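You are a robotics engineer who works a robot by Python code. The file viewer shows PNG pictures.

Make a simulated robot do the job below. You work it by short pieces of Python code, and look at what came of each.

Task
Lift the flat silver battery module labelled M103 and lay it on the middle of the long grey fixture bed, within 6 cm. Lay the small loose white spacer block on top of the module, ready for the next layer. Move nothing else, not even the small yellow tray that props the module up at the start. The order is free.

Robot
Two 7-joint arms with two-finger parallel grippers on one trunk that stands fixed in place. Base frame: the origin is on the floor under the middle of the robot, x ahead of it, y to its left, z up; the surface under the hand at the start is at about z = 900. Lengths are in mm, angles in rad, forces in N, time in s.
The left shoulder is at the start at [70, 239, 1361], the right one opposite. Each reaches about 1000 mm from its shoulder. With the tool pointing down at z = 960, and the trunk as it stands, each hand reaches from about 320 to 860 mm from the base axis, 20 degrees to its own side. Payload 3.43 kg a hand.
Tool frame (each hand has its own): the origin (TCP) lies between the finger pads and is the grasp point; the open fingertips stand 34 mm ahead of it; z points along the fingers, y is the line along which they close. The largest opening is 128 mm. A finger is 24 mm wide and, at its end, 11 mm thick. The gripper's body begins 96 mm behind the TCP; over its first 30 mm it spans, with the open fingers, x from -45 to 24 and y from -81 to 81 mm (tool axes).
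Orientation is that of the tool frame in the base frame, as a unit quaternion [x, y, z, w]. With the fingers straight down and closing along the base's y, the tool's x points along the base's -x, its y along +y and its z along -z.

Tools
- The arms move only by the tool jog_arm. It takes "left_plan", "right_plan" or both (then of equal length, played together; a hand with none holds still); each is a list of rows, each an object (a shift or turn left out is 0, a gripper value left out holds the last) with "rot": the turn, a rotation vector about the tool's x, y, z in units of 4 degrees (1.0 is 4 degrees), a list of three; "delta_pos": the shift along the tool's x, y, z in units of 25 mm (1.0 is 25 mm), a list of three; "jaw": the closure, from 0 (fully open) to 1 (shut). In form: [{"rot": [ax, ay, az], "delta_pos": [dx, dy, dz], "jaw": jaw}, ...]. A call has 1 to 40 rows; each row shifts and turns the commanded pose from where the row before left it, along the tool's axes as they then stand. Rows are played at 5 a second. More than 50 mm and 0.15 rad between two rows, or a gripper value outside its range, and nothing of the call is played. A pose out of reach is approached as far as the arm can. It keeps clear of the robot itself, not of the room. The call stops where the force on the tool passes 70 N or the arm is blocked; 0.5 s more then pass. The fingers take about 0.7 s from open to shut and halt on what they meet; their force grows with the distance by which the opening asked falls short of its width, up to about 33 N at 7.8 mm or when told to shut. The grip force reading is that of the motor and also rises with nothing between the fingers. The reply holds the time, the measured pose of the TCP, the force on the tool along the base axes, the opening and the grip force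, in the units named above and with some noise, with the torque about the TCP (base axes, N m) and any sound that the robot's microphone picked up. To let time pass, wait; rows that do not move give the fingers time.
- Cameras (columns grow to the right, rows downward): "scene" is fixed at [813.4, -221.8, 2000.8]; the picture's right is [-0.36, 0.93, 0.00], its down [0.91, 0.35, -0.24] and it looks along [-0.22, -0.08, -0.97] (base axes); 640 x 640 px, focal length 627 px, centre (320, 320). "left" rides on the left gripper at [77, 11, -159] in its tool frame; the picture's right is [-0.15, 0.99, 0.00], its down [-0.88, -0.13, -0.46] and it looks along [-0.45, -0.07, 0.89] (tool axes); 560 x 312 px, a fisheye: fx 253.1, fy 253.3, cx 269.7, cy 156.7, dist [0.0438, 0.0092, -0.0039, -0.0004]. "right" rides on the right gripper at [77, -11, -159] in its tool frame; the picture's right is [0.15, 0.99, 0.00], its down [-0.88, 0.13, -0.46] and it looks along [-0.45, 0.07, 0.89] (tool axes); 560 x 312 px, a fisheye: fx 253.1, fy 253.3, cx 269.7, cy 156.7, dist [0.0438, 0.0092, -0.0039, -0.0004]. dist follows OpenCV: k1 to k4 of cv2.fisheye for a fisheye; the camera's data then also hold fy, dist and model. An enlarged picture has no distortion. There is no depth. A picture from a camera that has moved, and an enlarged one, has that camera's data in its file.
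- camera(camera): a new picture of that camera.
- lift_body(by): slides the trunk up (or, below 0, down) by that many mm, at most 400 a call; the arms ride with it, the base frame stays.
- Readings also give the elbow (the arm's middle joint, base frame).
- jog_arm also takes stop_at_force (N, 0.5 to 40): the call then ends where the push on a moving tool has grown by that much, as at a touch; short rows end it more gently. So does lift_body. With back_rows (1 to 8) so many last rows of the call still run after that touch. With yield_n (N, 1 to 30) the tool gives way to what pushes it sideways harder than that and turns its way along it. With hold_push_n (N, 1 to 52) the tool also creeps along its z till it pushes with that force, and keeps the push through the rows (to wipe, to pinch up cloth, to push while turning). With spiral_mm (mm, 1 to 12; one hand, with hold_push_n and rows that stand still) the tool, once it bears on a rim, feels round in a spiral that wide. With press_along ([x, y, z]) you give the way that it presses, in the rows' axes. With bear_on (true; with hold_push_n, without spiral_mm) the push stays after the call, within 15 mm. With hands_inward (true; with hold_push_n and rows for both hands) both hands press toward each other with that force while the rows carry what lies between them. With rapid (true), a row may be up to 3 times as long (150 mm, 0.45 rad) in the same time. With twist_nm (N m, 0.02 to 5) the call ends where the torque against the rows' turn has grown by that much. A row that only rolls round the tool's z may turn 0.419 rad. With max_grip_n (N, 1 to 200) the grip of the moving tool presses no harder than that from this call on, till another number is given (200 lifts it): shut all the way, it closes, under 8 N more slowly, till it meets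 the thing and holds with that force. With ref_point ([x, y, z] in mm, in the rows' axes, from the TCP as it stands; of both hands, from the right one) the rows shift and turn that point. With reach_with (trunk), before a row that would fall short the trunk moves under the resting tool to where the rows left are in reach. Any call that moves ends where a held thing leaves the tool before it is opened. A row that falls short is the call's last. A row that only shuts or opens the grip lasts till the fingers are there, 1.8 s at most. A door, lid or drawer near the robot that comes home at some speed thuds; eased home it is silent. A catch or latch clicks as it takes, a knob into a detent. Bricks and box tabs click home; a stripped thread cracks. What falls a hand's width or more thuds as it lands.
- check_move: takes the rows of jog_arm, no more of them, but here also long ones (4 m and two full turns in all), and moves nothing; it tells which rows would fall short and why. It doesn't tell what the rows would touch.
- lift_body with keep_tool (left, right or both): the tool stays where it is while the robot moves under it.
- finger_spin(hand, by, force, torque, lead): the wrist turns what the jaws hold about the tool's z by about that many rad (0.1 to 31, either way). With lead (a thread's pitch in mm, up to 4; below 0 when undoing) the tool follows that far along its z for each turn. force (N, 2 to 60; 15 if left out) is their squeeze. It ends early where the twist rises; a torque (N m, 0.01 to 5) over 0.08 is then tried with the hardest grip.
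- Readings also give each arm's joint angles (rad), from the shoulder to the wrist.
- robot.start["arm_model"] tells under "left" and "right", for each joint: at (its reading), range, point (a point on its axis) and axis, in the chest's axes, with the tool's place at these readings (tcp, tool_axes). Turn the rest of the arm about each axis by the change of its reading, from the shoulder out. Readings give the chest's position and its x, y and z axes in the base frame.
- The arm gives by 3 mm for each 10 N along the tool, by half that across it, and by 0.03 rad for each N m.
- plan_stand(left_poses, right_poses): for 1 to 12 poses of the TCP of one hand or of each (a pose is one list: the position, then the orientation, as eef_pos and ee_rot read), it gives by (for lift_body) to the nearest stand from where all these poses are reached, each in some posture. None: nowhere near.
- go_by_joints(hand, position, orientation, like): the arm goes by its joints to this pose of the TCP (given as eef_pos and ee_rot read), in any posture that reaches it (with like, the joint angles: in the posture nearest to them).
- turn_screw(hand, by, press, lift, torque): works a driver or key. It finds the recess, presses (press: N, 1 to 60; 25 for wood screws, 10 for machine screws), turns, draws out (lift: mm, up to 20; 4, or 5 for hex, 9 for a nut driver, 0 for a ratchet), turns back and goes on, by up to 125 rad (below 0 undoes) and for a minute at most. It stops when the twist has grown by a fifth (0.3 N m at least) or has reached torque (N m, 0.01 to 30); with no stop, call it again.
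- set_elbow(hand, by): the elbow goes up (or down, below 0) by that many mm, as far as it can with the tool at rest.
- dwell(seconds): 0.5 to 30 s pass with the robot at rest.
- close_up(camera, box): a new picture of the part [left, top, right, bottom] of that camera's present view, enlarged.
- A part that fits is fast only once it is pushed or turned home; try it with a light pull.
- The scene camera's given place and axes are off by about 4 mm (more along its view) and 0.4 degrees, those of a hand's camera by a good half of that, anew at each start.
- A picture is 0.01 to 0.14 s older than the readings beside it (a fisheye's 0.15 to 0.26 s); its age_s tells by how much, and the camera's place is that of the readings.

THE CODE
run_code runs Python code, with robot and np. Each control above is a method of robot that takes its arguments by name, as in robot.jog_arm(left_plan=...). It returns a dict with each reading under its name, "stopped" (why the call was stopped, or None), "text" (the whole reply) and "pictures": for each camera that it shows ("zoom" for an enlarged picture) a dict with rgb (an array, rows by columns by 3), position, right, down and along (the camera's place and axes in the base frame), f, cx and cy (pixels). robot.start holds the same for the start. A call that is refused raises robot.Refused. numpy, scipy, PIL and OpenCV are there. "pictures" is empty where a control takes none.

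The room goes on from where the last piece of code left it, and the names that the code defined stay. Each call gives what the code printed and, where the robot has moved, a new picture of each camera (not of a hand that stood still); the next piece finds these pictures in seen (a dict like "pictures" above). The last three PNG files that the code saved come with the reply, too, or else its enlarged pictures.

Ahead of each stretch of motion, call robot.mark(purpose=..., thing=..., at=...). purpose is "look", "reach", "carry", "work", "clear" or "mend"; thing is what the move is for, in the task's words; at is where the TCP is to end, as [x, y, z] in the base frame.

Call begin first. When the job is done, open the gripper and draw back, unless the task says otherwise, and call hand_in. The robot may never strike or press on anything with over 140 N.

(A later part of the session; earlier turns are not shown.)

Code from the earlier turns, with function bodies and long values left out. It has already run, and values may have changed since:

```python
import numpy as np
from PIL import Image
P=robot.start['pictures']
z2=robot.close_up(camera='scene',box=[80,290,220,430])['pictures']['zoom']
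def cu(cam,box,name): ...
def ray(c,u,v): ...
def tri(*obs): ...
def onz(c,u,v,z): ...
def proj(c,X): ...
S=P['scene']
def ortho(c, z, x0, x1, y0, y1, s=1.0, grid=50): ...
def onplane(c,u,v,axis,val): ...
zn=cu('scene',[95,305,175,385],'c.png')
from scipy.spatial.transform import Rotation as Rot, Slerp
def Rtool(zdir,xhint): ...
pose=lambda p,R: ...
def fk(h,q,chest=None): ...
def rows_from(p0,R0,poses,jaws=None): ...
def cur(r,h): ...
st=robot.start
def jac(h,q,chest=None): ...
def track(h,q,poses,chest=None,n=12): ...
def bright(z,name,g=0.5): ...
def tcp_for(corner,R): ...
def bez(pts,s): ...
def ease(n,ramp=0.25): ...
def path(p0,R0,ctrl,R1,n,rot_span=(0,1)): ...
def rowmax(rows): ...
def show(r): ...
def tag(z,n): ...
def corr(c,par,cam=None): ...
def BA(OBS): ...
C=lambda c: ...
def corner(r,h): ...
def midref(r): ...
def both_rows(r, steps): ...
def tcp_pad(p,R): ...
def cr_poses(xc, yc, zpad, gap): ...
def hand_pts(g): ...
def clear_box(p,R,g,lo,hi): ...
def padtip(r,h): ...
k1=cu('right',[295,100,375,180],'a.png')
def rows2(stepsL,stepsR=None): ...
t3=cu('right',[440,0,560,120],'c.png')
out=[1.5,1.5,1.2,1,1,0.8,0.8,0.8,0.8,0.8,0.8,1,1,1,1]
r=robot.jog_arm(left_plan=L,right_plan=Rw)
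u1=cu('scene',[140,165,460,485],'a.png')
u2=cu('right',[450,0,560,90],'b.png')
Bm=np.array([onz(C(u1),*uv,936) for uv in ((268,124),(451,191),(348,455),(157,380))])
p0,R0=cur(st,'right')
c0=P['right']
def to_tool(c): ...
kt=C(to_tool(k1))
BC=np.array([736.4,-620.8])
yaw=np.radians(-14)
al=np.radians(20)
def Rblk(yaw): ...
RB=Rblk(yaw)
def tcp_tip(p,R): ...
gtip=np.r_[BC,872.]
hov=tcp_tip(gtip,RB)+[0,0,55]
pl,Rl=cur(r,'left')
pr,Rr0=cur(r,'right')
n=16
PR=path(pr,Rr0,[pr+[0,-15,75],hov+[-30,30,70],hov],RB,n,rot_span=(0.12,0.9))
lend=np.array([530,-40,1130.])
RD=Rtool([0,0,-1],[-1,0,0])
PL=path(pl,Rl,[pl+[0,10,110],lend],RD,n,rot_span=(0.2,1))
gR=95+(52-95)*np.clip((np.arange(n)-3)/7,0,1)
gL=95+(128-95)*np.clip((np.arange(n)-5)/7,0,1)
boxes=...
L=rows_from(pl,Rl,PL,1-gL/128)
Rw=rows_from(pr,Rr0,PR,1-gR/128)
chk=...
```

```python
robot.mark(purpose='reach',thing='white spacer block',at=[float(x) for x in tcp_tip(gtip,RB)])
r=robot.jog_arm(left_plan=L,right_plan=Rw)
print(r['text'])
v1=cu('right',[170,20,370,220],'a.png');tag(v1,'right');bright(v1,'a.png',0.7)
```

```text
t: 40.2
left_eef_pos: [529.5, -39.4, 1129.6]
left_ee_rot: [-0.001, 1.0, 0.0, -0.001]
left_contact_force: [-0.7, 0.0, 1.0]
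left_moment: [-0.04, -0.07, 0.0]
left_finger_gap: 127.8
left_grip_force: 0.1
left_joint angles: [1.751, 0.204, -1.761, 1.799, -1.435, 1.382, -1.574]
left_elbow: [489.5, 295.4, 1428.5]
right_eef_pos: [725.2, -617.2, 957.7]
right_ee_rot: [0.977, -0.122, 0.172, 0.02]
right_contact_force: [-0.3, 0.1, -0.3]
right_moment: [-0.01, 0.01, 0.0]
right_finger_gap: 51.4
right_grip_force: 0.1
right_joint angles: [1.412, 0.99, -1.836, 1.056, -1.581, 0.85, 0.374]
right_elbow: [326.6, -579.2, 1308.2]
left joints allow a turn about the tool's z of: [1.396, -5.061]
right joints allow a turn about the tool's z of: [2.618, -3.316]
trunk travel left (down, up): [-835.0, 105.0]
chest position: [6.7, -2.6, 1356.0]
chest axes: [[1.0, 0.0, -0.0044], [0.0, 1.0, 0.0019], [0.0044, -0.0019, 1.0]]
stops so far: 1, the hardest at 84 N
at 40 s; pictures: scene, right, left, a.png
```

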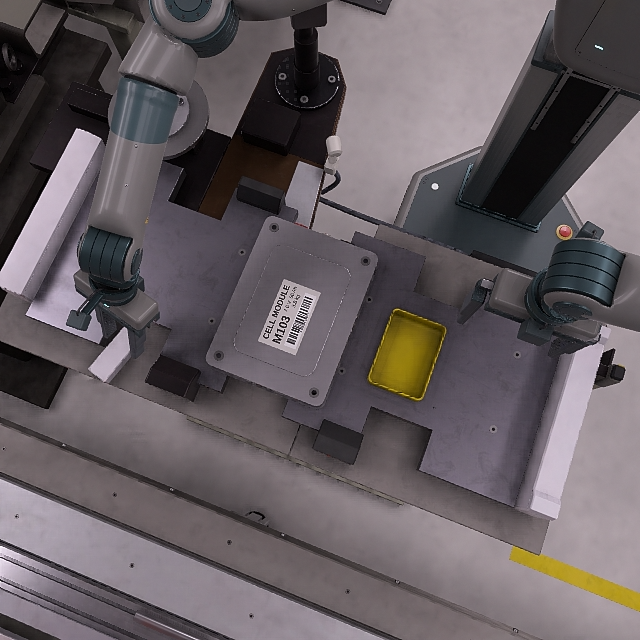

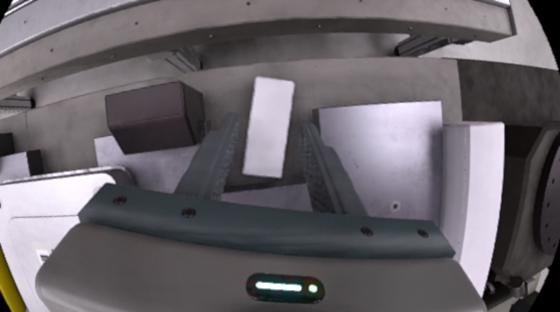

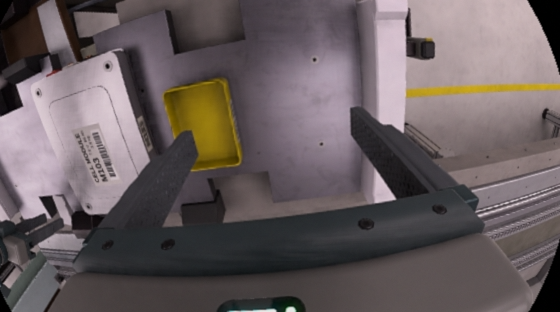

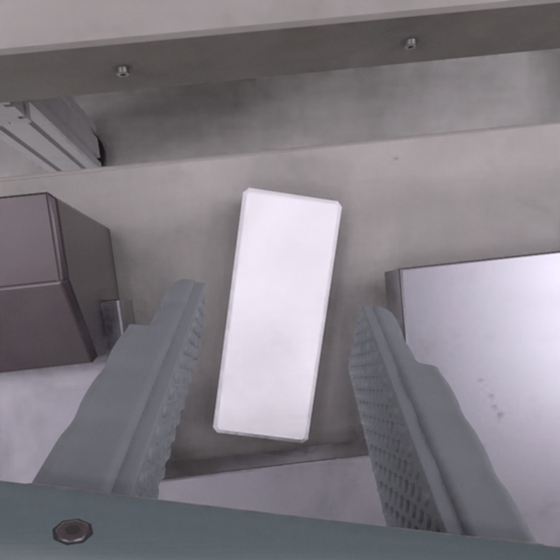

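```python
cs=((307,443),(212,433),(245,187),(343,203));ss=((350,124),(486,217),(207,577),(71,472))
T=[tri((C(v1),*a),(C(zn),*b)) for a,b in zip(cs,ss)]
for t in T: print(t)
zb_=np.mean([t[0][2] for t in T])
Bk=np.array([onz(C(v1),*uv,zb_) for uv in cs]);print(Bk,Bk.mean(0))
d=(Bk[2]+Bk[3]-Bk[0]-Bk[1])/2;print(np.degrees(np.arctan2(d[1],d[0])),np.linalg.norm(d),np.linalg.norm(Bk[0]-Bk[1]))
print('notch wall',onz(C(v1),399,270,901),onz(C(v1),404,330,901))
p,R=cur(r,'right');print([proj(C(v1),p+R.apply([12,s*25.7,34])) for s in(-1,1)])
print('tip',p+R.apply([0,0,34]))
```

```text
(array([ 683.8, -629.4,  882.7]), [0.4, 0.4])
(array([ 693.1, -590.4,  885.4]), [0.8, 0.8])
(array([ 790.1, -615.2,  883.9]), [0.6, 0.6])
(array([ 779.6, -653.1,  886.1]), [0.6, 0.6])
[[ 684.6 -629.1  884.5]
 [ 693.7 -590.2  884.5]
 [ 790.5 -615.5  884.5]
 [ 780.4 -653.7  884.5]] [ 737.3  -622.12  884.5 ]
-14.525163036011833 99.47960846324236 39.950219023179315
notch wall [ 751.1 -669.9  901. ] [ 728.2 -669.9  901. ]
[array([204.21, 280.6 ]), array([356.84, 302.13])]
tip [ 736.47 -619.96  925.74]
at 40 s; pictures: none, as the robot has not moved
```

```python
pr,Rr0=cur(r,'right')
RB=Rblk(np.radians(-14.3))
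gt=tcp_tip([737,-621.7,870.5],RB)
Jb=1-52/128
Rw=rows_from(pr,Rr0,path(pr,Rr0,[gt+[0,0,25],gt],RB,8),Jb)
robot.mark(purpose='reach',thing='white spacer block',at=[float(x) for x in gt])
r=robot.jog_arm(right_plan=Rw)
p,R=cur(r,'right');print(r['stopped'],p+R.apply([0,0,34]),r['right_contact_force'])
if r['stopped'] is None and np.linalg.norm(r['right_contact_force'])<4 and np.linalg.norm(p-gt)<4:
    r=robot.jog_arm(right_plan=[{'rot':[0,0,0],'delta_pos':[0,0,0],'jaw':1}],max_grip_n=20)
print(r['text'])
```

```text
None [ 735.83 -623.84  890.66] [-4.4, 1.6, 33.5]
t: 42.3
left_eef_pos: [528.2, -36.9, 1131.2]
left_ee_rot: [-0.001, 1.0, 0.0, 0.0]
left_contact_force: [-0.2, -0.5, 0.8]
left_moment: [0.0, 0.03, -0.01]
left_finger_gap: 127.8
left_grip_force: 0.1
left_joint angles: [1.745, 0.201, -1.763, 1.787, -1.435, 1.382, -1.583]
left_elbow: [488.9, 297.3, 1426.7]
right_eef_pos: [724.5, -620.1, 922.5]
right_ee_rot: [0.976, -0.125, 0.175, 0.034]
right_contact_force: [-4.4, 1.6, 33.5]
right_moment: [-0.91, 0.37, -0.15]
right_finger_gap: 51.4
right_grip_force: 0.6
right_joint angles: [1.332, 0.932, -1.827, 0.949, -1.574, 0.789, 0.347]
right_elbow: [340.1, -563.1, 1283.3]
right joints allow a turn about the tool's z of: [2.618, -3.316]
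trunk travel left (down, up): [-835.0, 105.0]
chest position: [-0.8, 2.1, 1357.6]
chest axes: [[1.0, -0.0001, 0.0], [0.0001, 1.0, -0.0019], [0.0, 0.0019, 1.0]]
stops so far: 1, the hardest at 84 N
at 42 s; pictures: scene, right, left
```

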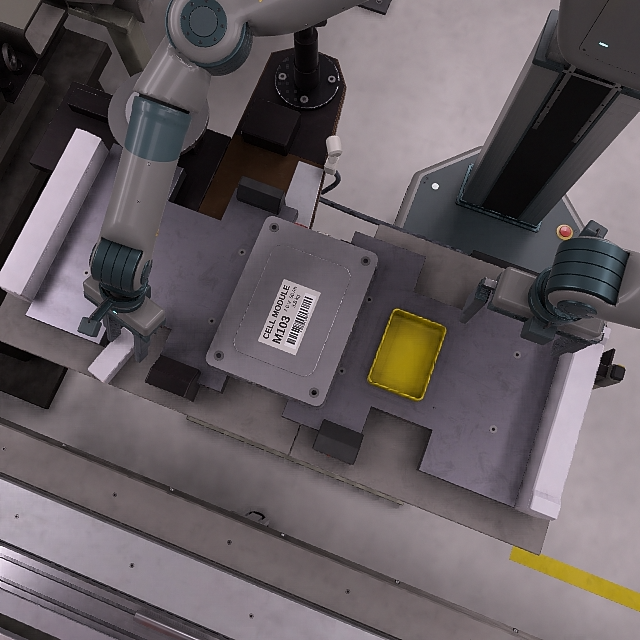

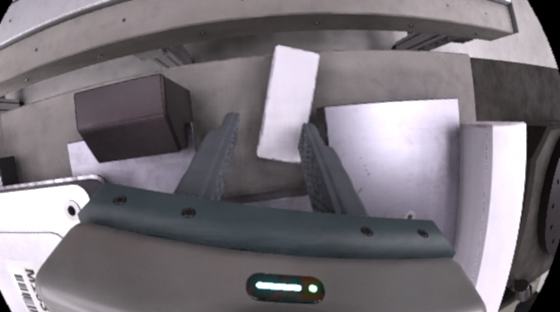

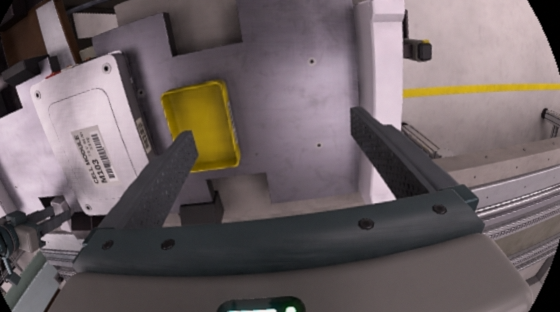

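```python
v2=cu('right',[190,20,390,220],'a.png');tag(v2,'right');bright(v2,'a.png',0.7)
v3=cu('scene',[75,295,175,395],'b.png');tag(v3,'scene')
print(v1['position'],v2['position'])
print([proj(C(v2),b).round(0) for b in Bk]);print([proj(C(v3),b).round(0) for b in Bk])
print(proj(C(v2),[751.1,-669.9,901]))
```

```text
[ 744.2 -611.8 1132.6] [ 744.8 -607.3 1097.5]
[array([252., 468.]), array([143., 459.]), array([179., 175.]), array([291., 193.])]
[array([406., 166.]), array([517., 243.]), array([289., 528.]), array([181., 445.])]
[358.19 269.32]
at 42 s; pictures: a.png, b.png
```

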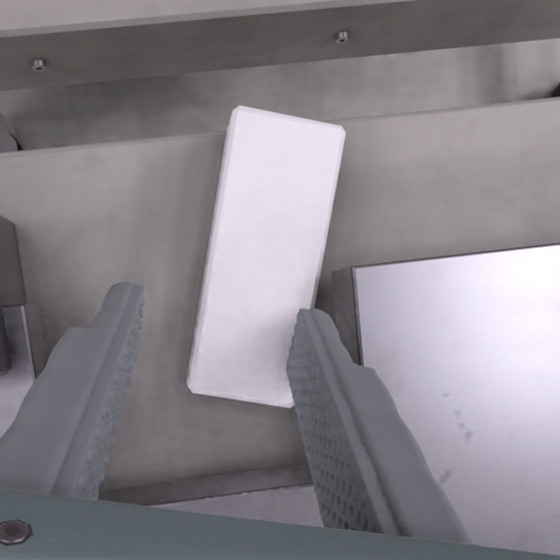

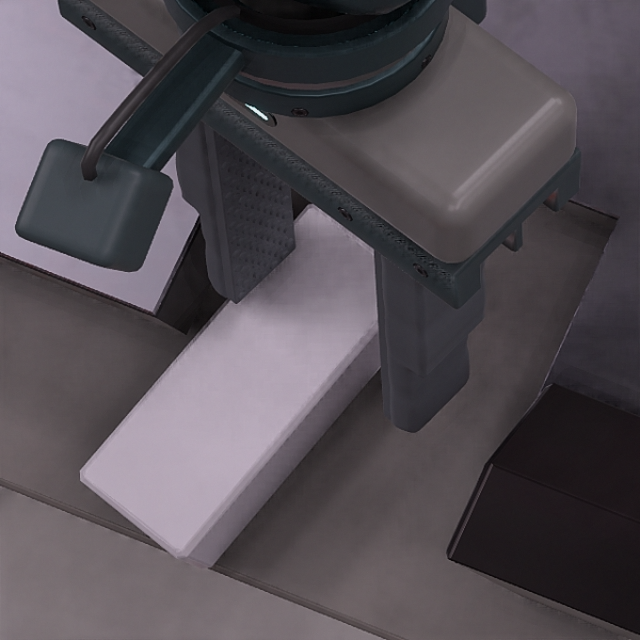

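```python
cs=((186,391),(234,105),(346,126));
print(tri((C(v2),234,105),(C(v3),184,563)),tri((C(v2),346,126),(C(v3),76,478)))
for z in (885.5,):
    A_=np.array([onz(C(v2),*uv,z) for uv in cs]);print(A_)
    print('scene',onz(C(v3),184,563,z),onz(C(v3),76,478,z),onz(C(v3),310,205,z))
cen=(A_[0]+A_[2])/2;d=A_[1]-A_[0];print(cen,np.degrees(np.arctan2(d[1],d[0])),np.linalg.norm(d),np.linalg.norm(A_[2]-A_[1]))
print('wall',onz(C(v2),353,266,901),onz(C(v2),359,350,901))
print('plate edge',onz(C(v2),100,140,861),onz(C(v2),450,110,861))
print('block foot',onz(C(v3),207,568,861),onplane(C(v3),207,568,0,A_[1][0]))
```

```text
(array([ 810. , -636.6,  889.4]), [0.2, 0.2]) (array([ 799.3, -673.7,  891.3]), [0.6, 0.6])
[[ 716.3 -608.6  885.5]
 [ 811.1 -637.   885.5]
 [ 800.6 -674.9  885.5]]
scene [ 810.1 -638.2  885.5] [ 799.4 -676.7  885.5] [ 704.9 -649.3  885.5]
[ 758.45 -641.75  885.5 ] -16.677062361500166 98.9626192054354 39.32759845197769
wall [ 752.4 -668.2  901. ] [ 724.5 -667.7  901. ]
plate edge [ 811.1 -588.9  861. ] [ 808.9 -724.   861. ]
block foot [ 809.  -640.6  861. ] [ 811.1 -425.4 1447.3]
at 42 s; pictures: none, as the robot has not moved
```

```python
yaw=np.radians(-16.7);RB2=Rblk(yaw);u=np.array([np.cos(yaw),np.sin(yaw),0]);w=np.array([-u[1],u[0],0])
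cen=np.array([757.5,-640.5,0])
h2=tcp_tip(cen-35*u+1.3*w+[0,0,909],RB2)
PR=[(gt+[0,0,8],RB),(gt+[0,0,20],RB),(gt+[0,0,31],RB)]+path(gt+[0,0,31],RB,[h2+[6,4,2],h2],RB2,4)
Rw=rows_from(gt,RB,PR,[Jb]*3+[1-47/128]*4)
robot.mark(purpose='mend',thing='white spacer block',at=[float(x) for x in h2-[0,0,38]])
r=robot.jog_arm(right_plan=Rw)
p,R=cur(r,'right');print(r['stopped'],p+R.apply([0,0,34]),h2+RB2.apply([0,0,34]),r['right_contact_force'],r['right_finger_gap'],np.degrees((R*RB2.inv()).as_rotvec()))
v4=cu('right',[190,20,390,220],'a.png');tag(v4,'right');bright(v4,'a.png',0.7)
v5=cu('scene',[75,295,175,395],'b.png');tag(v5,'scene')
```

```text
None [ 722.78 -629.77  910.33] [ 724.35 -629.2   909.  ] [-0.3, 0.3, 0.1] 46.5 [-0.09  0.12  0.11]
at 44 s; pictures: scene, right, left, a.png, b.png
```

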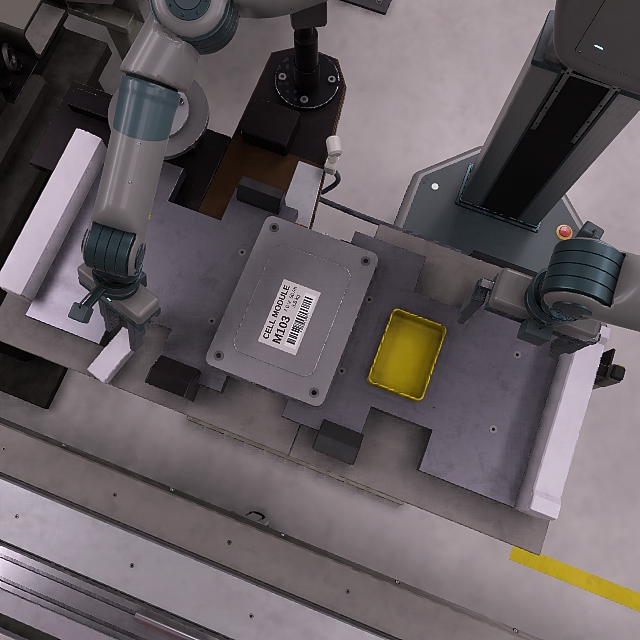

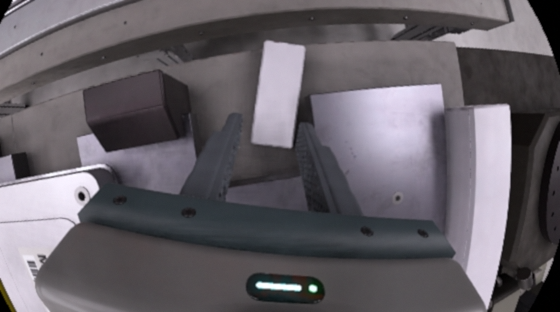

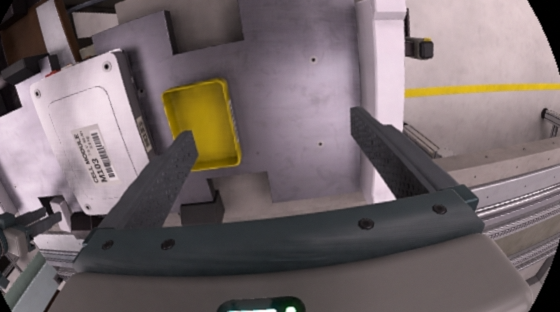

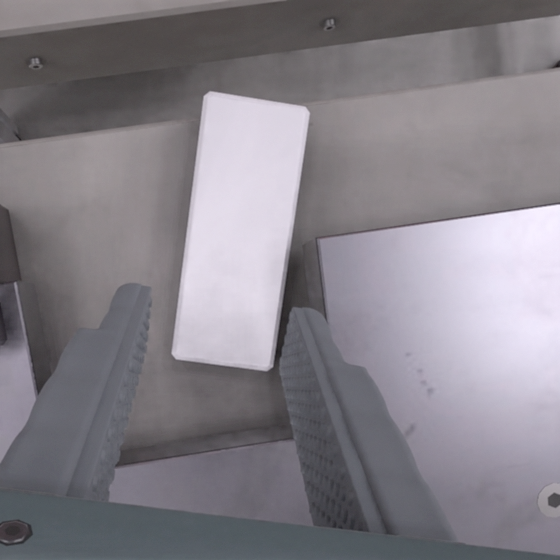

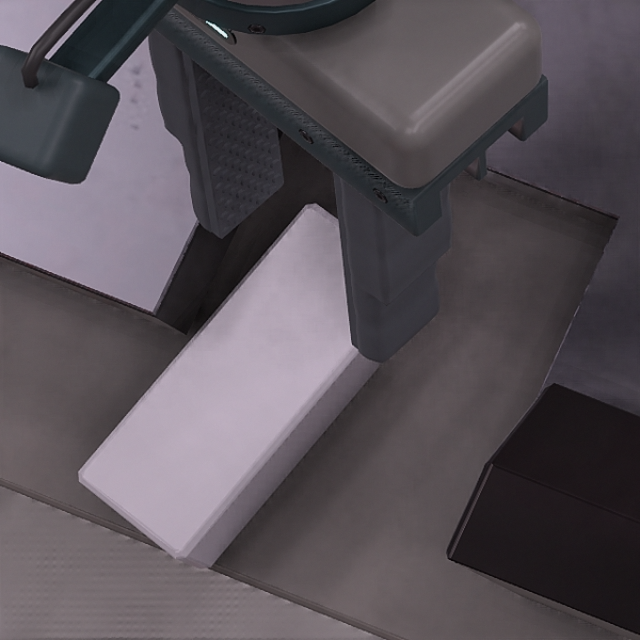

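```python
cs=((273,372),(171,359),(204,91),(310,108))
print(tri((C(v4),273,372),(C(v5),311,200)),tri((C(v4),204,91),(C(v5),184,563)),tri((C(v4),310,108),(C(v5),76,478)))
tip=p+R.apply([0,0,34])
for z in (885,888):
    Bk=np.array([onz(C(v4),*uv,z) for uv in cs]);print(z,Bk.mean(0),'along',(Bk-tip)@u,'across',(Bk-tip)@w)
print('wall',onz(C(v4),316,238,901),onz(C(v4),327,310,901))
print('finger pts',[proj(C(v4),p+R.apply([12,s*23.25,34])) for s in(-1,1)])
for x in(12,-12): print('outer corner',p+R.apply([x,23.25+11,34]),p+R.apply([x,23.25+11,2]))
```

```text
(array([ 702.9, -648.5,  889. ]), [0.9, 0.9]) (array([ 809.7, -639. ,  882. ]), [0.6, 0.6]) (array([ 799. , -678.4,  879.7]), [0.8, 0.8])
885 [ 754.92 -643.57  885.  ] along [-14.83 -15.1   84.36  84.59] across [-24.63  15.59  16.41 -23.3 ]
888 [ 754.6  -643.25  888.  ] along [-14.56 -14.88  83.32  83.52] across [-24.13  15.55  16.41 -22.89]
wall [ 748.7 -668.9  901. ] [ 722.8 -669.6  901. ]
finger pts [array([156.37, 284.76]), array([293.  , 304.24])]
outer corner [ 723.81 -665.81  914.49] [ 713.39 -662.64  944.58]
outer corner [ 702.18 -659.38  906.32] [ 691.76 -656.21  936.41]
at 44 s; pictures: none, as the robot has not moved
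```

```python
Jb=1-46.8/128
offs=[(-3,-3),(-7,-9),(-9.5,-16),(-9.5,-23),(-8.5,-29),(-6,-34),(-2.5,-37.5),(0,-39.5)]
PR=[(p+np.array([a,0,b]),R) for a,b in offs]
Rw=rows_from(p,R,PR,Jb)
robot.mark(purpose='reach',thing='white spacer block',at=[float(x) for x in PR[-1][0]])
r=robot.jog_arm(right_plan=Rw,stop_at_force=6)
p2,R2=cur(r,'right');print(r['stopped'],p2+R2.apply([0,0,34]),r['right_contact_force'])
if r['stopped'] is None and np.linalg.norm(r['right_contact_force'])<4 and np.linalg.norm(p2-PR[-1][0])<4:
    r=robot.jog_arm(right_plan=[{'rot':[0,0,0],'delta_pos':[0,0,0],'jaw':1}],max_grip_n=30)
print(r['text'])
v6=cu('right',[190,20,390,220],'a.png');tag(v6,'right');bright(v6,'a.png',0.7)
v7=cu('scene',[75,295,175,395],'b.png');tag(v7,'scene')
```

```text
None [ 724.68 -630.42  870.23] [-0.9, -0.5, -0.3]
t: 48.1
left_eef_pos: [530.1, -40.4, 1130.1]
left_ee_rot: [-0.001, 1.0, 0.0, -0.001]
left_contact_force: [-0.5, 0.1, 0.4]
left_mean force: [-0.13, -0.17, -0.04]
left_moment: [0.01, -0.01, -0.03]
left_finger_gap: 127.8
left_grip_force: 0.0
left_joint angles: [1.754, 0.204, -1.758, 1.799, -1.431, 1.386, -1.574]
left_elbow: [490.4, 293.6, 1426.3]
right_eef_pos: [713.5, -627.4, 902.2]
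right_ee_rot: [0.975, -0.142, 0.169, 0.025]
right_contact_force: [1.3, 0.4, -0.9]
right_mean force: [-0.01, 0.06, 0.04]
right_moment: [-0.05, -0.01, -0.02]
right_finger_gap: 39.7
right_grip_force: 33.3
right_joint angles: [1.332, 0.96, -1.868, 0.986, -1.552, 0.757, 0.384]
right_elbow: [327.9, -574.2, 1280.8]
right joints allow a turn about the tool's z of: [2.618, -3.316]
trunk travel left (down, up): [-835.0, 105.0]
chest position: [6.4, -2.7, 1353.7]
chest axes: [[1.0, 0.0, -0.0045], [0.0, 1.0, 0.002], [0.0045, -0.002, 1.0]]
stops so far: 1, the hardest at 84 N
at 48 s; pictures: scene, right, a.png, b.png
```

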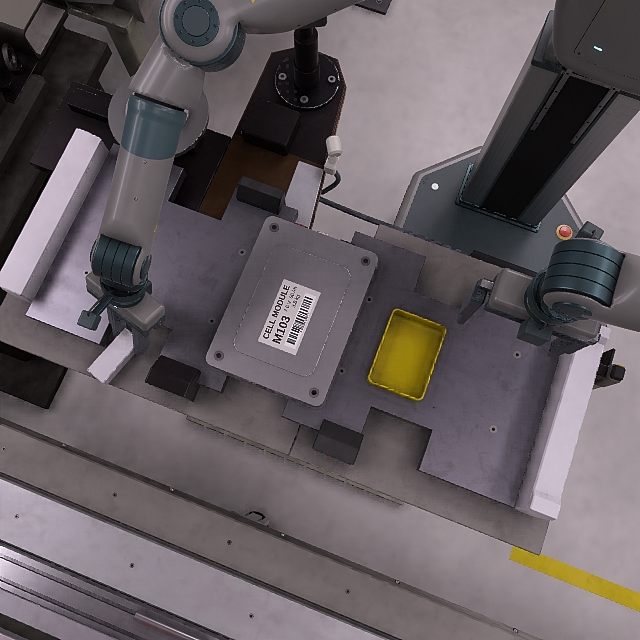

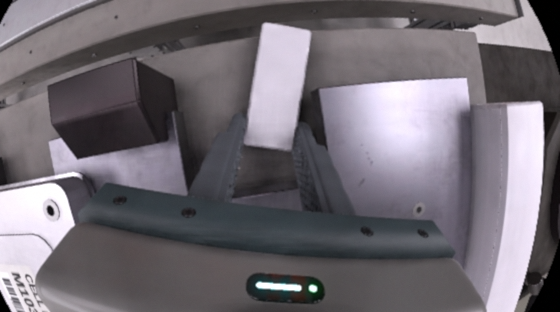

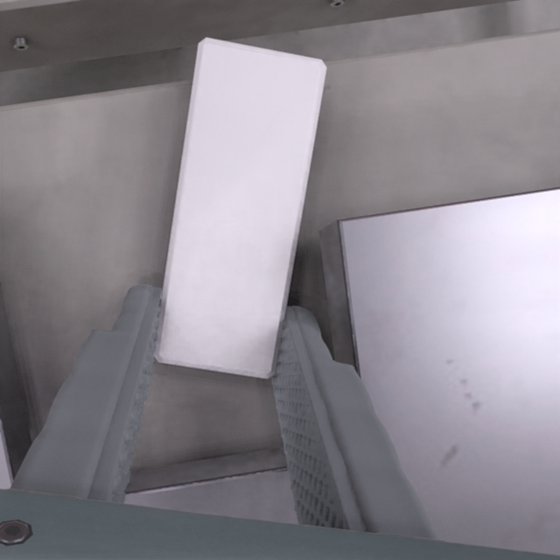

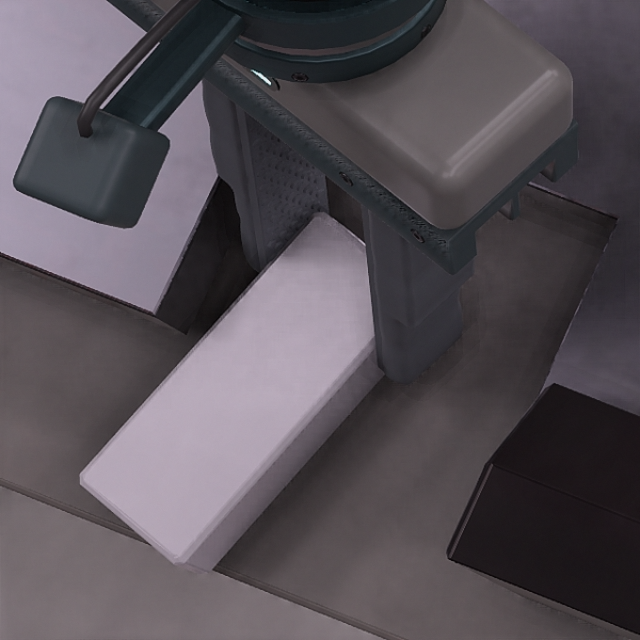

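```python
pr,Rr0=cur(r,'right')
RP=Rot.from_euler('z',16.6,degrees=True)*Rr0
print(RP.apply([0,1,0]))
ab=tcp_tip([570-35,-368,937+9+16],RP)
PR=path(pr,Rr0,[pr+[0,0,130],pr+[-10,15,150],ab+[20,-40,90],ab],RP,22,rot_span=(0.2,0.9))
blk=np.array([[a,b,c] for a in(-15,20,50,85) for b in(-20,20) for c in(-9,18)],float)
blk_t=Rr0.inv().apply(Rot.from_euler('z',-16.6,degrees=True).apply(blk))+[0,0,34]
for a,Ra in PR:
    X=a+Ra.apply(blk_t);cl=[]
    for k in('module','stop'):
        lo_,hi_=map(np.array,boxes[k]);cl.append(round(float(min(np.linalg.norm(np.maximum(np.maximum(lo_-X,X-hi_),0),axis=1).min(),clear_box(a,Ra,40,lo_,hi_)))))
    print(a.round(0),X[:,2].min().round(0),cl)
Rw=rows_from(pr,Rr0,PR,1)
print(rowmax(Rw),robot.check_move(right_plan=Rw)['text'])
robot.mark(purpose='carry',thing='white spacer block',at=[float(x) for x in ab-[0,0,16]])
r=robot.jog_arm(right_plan=Rw)
print(r['text'])
v8=cu('right',[190,20,390,220],'a.png');tag(v8,'right');bright(v8,'a.png',0.8)
v9=cu('scene',[230,250,350,370],'b.png');tag(v9,'scene')
```

```text
[ 0. -1.  0.]
[ 713. -627.  905.] 864.0 [65, 36]
[ 713. -627.  912.] 871.0 [70, 36]
[ 713. -627.  924.] 883.0 [78, 36]
[ 713. -626.  940.] 899.0 [92, 39]
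[ 711. -624.  962.] 921.0 [109, 38]
[ 706. -618.  986.] 945.0 [109, 36]
[ 698. -606. 1008.] 967.0 [103, 44]
[ 685. -590. 1024.] 983.0 [95, 50]
[ 671. -571. 1035.] 994.0 [87, 56]
[ 655. -551. 1042.] 1001.0 [80, 62]
[ 640. -530. 1047.] 1006.0 [75, 67]
[ 624. -509. 1049.] 1008.0 [72, 69]
[ 608. -488. 1050.] 1009.0 [72, 72]
[ 593. -467. 1048.] 1007.0 [70, 79]
[ 577. -447. 1045.] 1004.0 [67, 85]
[ 562. -426. 1040.] 999.0 [62, 96]
[ 548. -406. 1031.] 990.0 [53, 110]
[ 537. -390. 1021.] 980.0 [43, 123]
[ 530. -379. 1011.] 970.0 [33, 132]
[ 526. -372. 1002.] 961.0 [24, 137]
[ 524. -369.  996.] 955.0 [18, 140]
[ 524. -368.  994.] 953.0 [16, 141]
(np.float64(26.19848877503037), np.float64(0.025015472638474548)) every row is in reach
t: 52.9
left_eef_pos: [530.1, -40.3, 1130.1]
left_ee_rot: [-0.001, 1.0, 0.0, -0.001]
left_contact_force: [-0.4, 0.4, -0.6]
left_moment: [0.01, 0.02, 0.03]
left_finger_gap: 127.8
left_grip_force: 0.1
left_joint angles: [1.749, 0.202, -1.761, 1.796, -1.436, 1.382, -1.576]
left_elbow: [490.4, 295.5, 1426.9]
right_eef_pos: [521.0, -366.5, 993.8]
right_ee_rot: [0.985, -0.003, 0.17, 0.001]
right_contact_force: [1.1, -0.3, -1.7]
right_moment: [0.01, 0.06, -0.03]
right_finger_gap: 39.7
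right_grip_force: 32.7
right_joint angles: [1.503, 1.19, -1.929, 2.203, -2.19, 1.105, 1.199]
right_elbow: [253.0, -626.6, 1333.7]
right joints allow a turn about the tool's z of: [1.92, -4.363]
trunk travel left (down, up): [-835.0, 105.0]
chest position: [5.7, -2.7, 1357.0]
chest axes: [[1.0, 0.0, -0.004], [0.0, 1.0, 0.0017], [0.004, -0.0017, 1.0]]
stops so far: 1, the hardest at 84 N
at 53 s; pictures: scene, right, a.png, b.png
```

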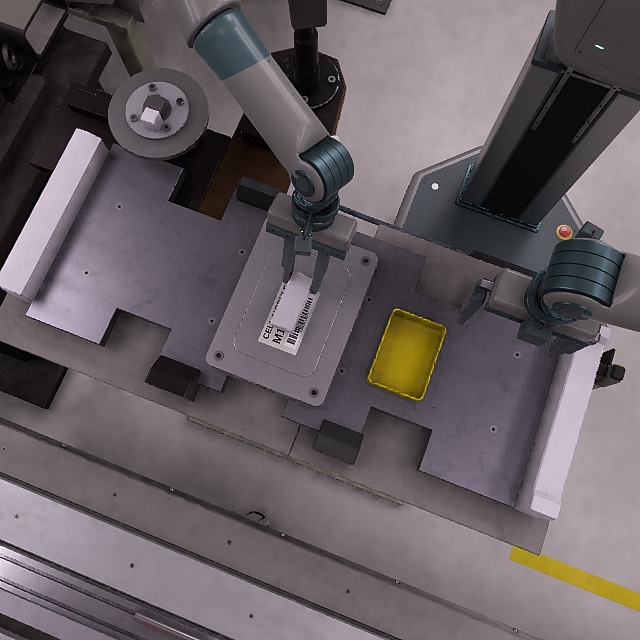

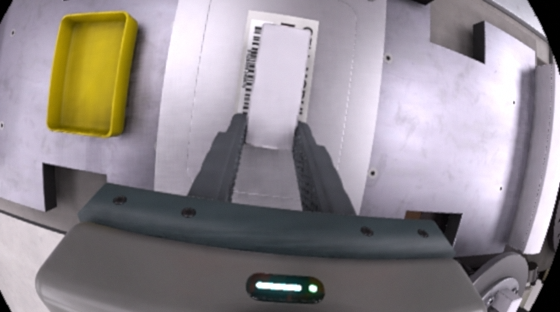

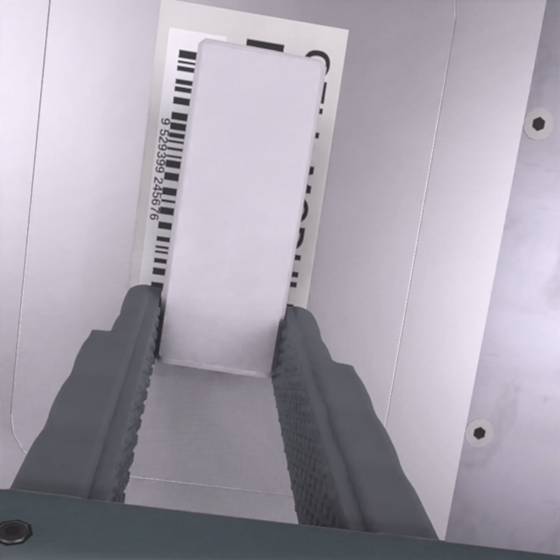

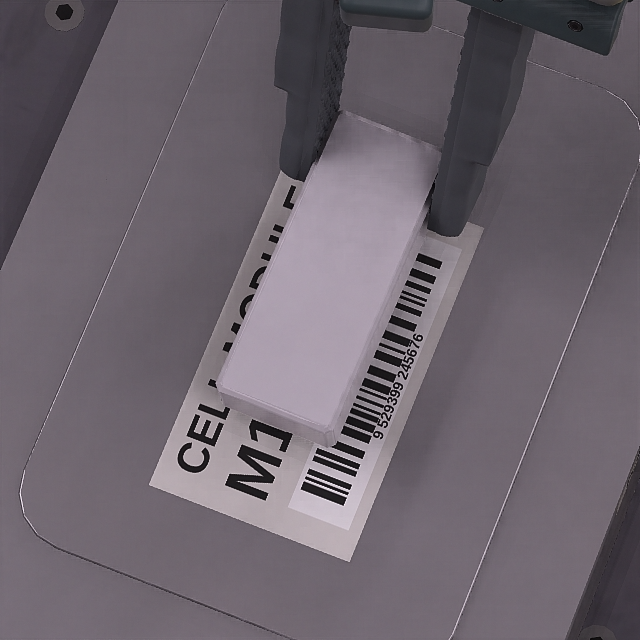

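```python
pr,Rr0=cur(r,'right')
PR=[(pr+np.array([a,b,-c]),Rr0) for a,b,c in((1,-0.5,4),(2,-1,8),(2.5,-1.5,11),(2.5,-1.5,13),(2.5,-1.5,15),(2.5,-1.5,16.5),(2.5,-1.5,18),(2.5,-1.5,19.5),(2.5,-1.5,21),(2.5,-1.5,22.5),(2.5,-1.5,24))]
r=robot.jog_arm(right_plan=rows_from(pr,Rr0,PR,1),stop_at_force=3)
p2,R2=cur(r,'right');print(r['stopped'],p2+R2.apply([0,0,34]),r['right_contact_force'],r['right_moment'],r['right_finger_gap'])
```

```text
stopped in row 10 (right hand): the force on the tool changed by as much as was asked; the commanded pose now lies on the row's line, as far along as the tool got [ 535.69 -368.42  943.86] [0.6, 0.0, -1.3] [-0.02, 0.07, -0.05] 39.7
at 55 s; pictures: scene, right
```

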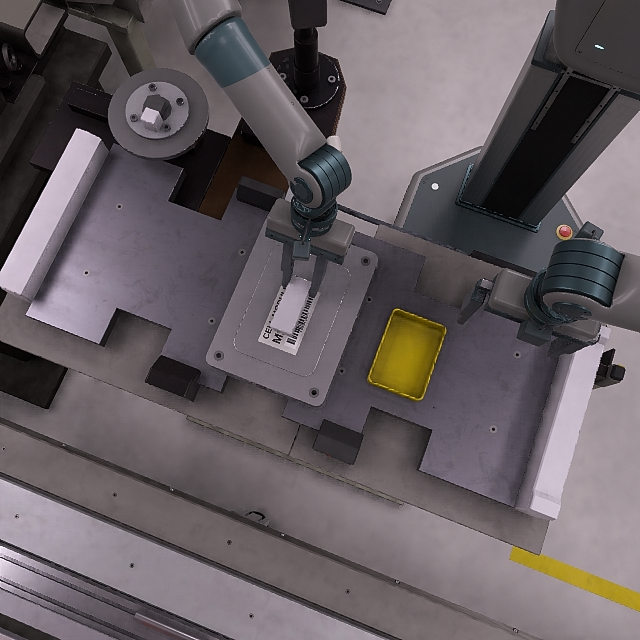

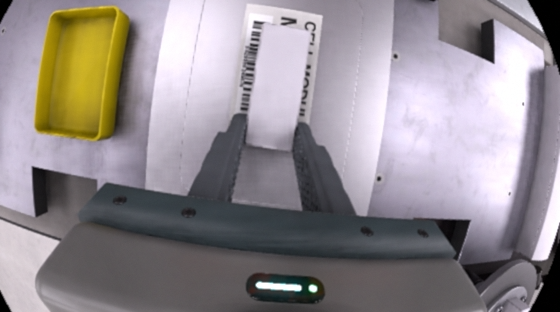

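```python
pr,Rr0=cur(r,'right')
end=np.array([490,-470,1140.])
PR=[(pr+[0,0,-0.4],Rr0)]*3+path(pr,Rr0,[pr+[-5,0,120],end],Rr0,12)
jw=[0.62,0.5,0.42]+list(np.linspace(0.36,0,6))+[0]*6
Rw=rows_from(pr,Rr0,PR,jw)
print(robot.check_move(right_plan=Rw)['text'])
robot.mark(purpose='clear',thing='white spacer block',at=[float(x) for x in end])
r=robot.jog_arm(right_plan=Rw)
print(r['text'])
f1=cu('scene',[160,180,460,480],'a.png');tag(f1,'scene')
f2=cu('left',[10,30,270,240],'b.png');tag(f2,'left')
```

```text
every row is in reach
t: 59.3
left_eef_pos: [529.2, -39.1, 1130.3]
left_ee_rot: [-0.001, 1.0, 0.0, -0.001]
left_contact_force: [0.0, -1.1, 0.4]
left_moment: [0.03, -0.01, -0.01]
left_finger_gap: 127.8
left_grip_force: 0.0
left_joint angles: [1.742, 0.202, -1.766, 1.794, -1.443, 1.377, -1.576]
left_elbow: [490.7, 294.1, 1428.4]
right_eef_pos: [488.1, -468.7, 1140.4]
right_ee_rot: [0.985, -0.002, 0.172, 0.003]
right_contact_force: [-1.0, 0.5, -0.3]
right_moment: [0.01, -0.03, 0.0]
right_finger_gap: 128.1
right_grip_force: 0.0
right_joint angles: [1.707, 1.503, -1.707, 2.232, -1.806, 1.312, 0.764]
right_elbow: [129.1, -665.8, 1365.5]
right joints allow a turn about the tool's z of: [2.094, -3.665]
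trunk travel left (down, up): [-838.0, 102.0]
chest position: [4.5, -3.6, 1361.0]
chest axes: [[1.0, 0.0, -0.0035], [0.0, 1.0, 0.002], [0.0035, -0.002, 1.0]]
stops so far: 1, the hardest at 84 N
at 59 s; pictures: scene, right, a.png, b.png
```

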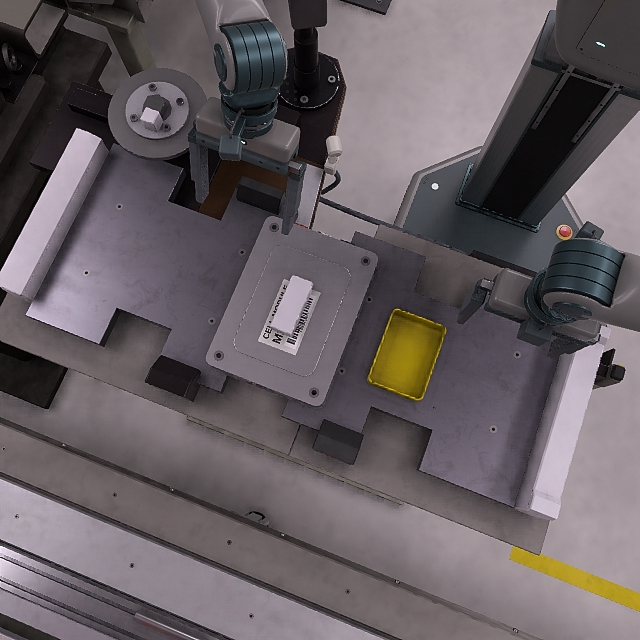

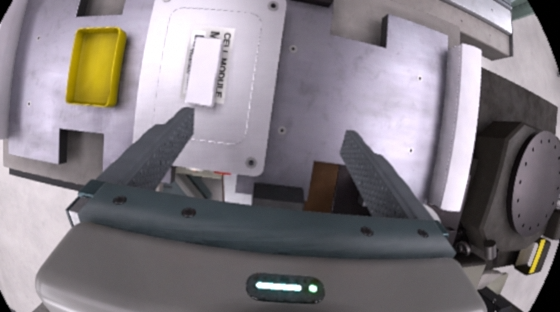

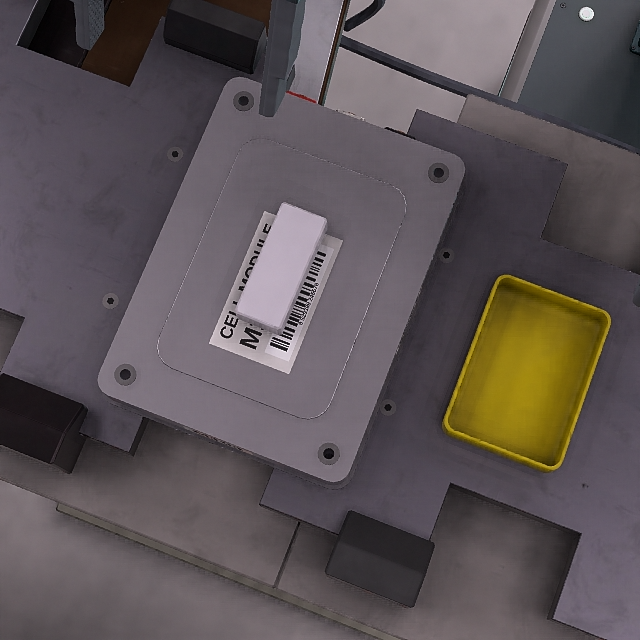

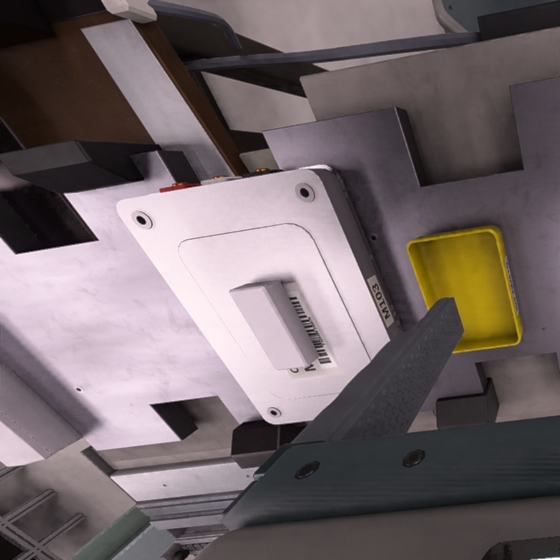

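```python
print([tri((C(f1),*a),(C(f2),*b)) for a,b in(((243,100),(142,218)),((438,172),(305,192)),((124,374),(274,412)))])
Bf=np.array([onz(C(f1),*uv,936) for uv in((243,100),(438,172),(329,453),(124,374))]);print('module',Bf.mean(0))
print('block',np.mean([onz(C(f1),*uv,962) for uv in((282,201),(327,218),(283,326),(236,308))],0))
print('tray',np.mean([onz(C(f1),*uv,929) for uv in((498,272),(613,312),(558,474),(440,430))],0),onz(C(f1),556,471,929))
bed=np.array([onz(C(S),*uv,902) for uv in((26,316),(112,146),(515,506))]);print(bed)
Image.fromarray(ortho(C(dict(seen['scene'],cam='scene')),903,300,850,-950,250,1.0)).save('a.png')
```

```text
[(array([ 443.2, -456.7,  934.2]), [0.1, 0.1]), (array([ 444.7, -280.3,  935.6]), [0.2, 0.2]), (array([ 696.3, -456.9,  936.1]), [0.0, 0.0])]
module [ 570.22 -368.38  936.  ]
block [ 570.38 -368.9   962.  ]
tray [ 575.2  -154.65  929.  ] [ 643.5 -106.7  929. ]
[[ 751.3 -815.2  902. ]
 [ 390.6 -816.9  902. ]
 [ 748.6  101.   902. ]]
at 59 s; pictures: a.png
```

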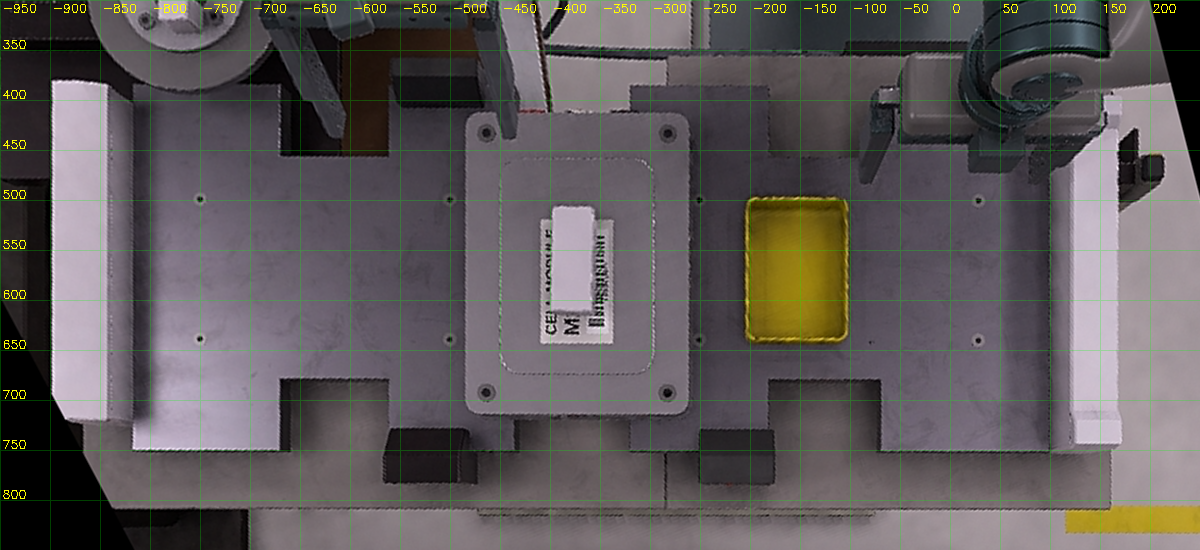

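Request:
hand_in()

```text
Handed in.
```

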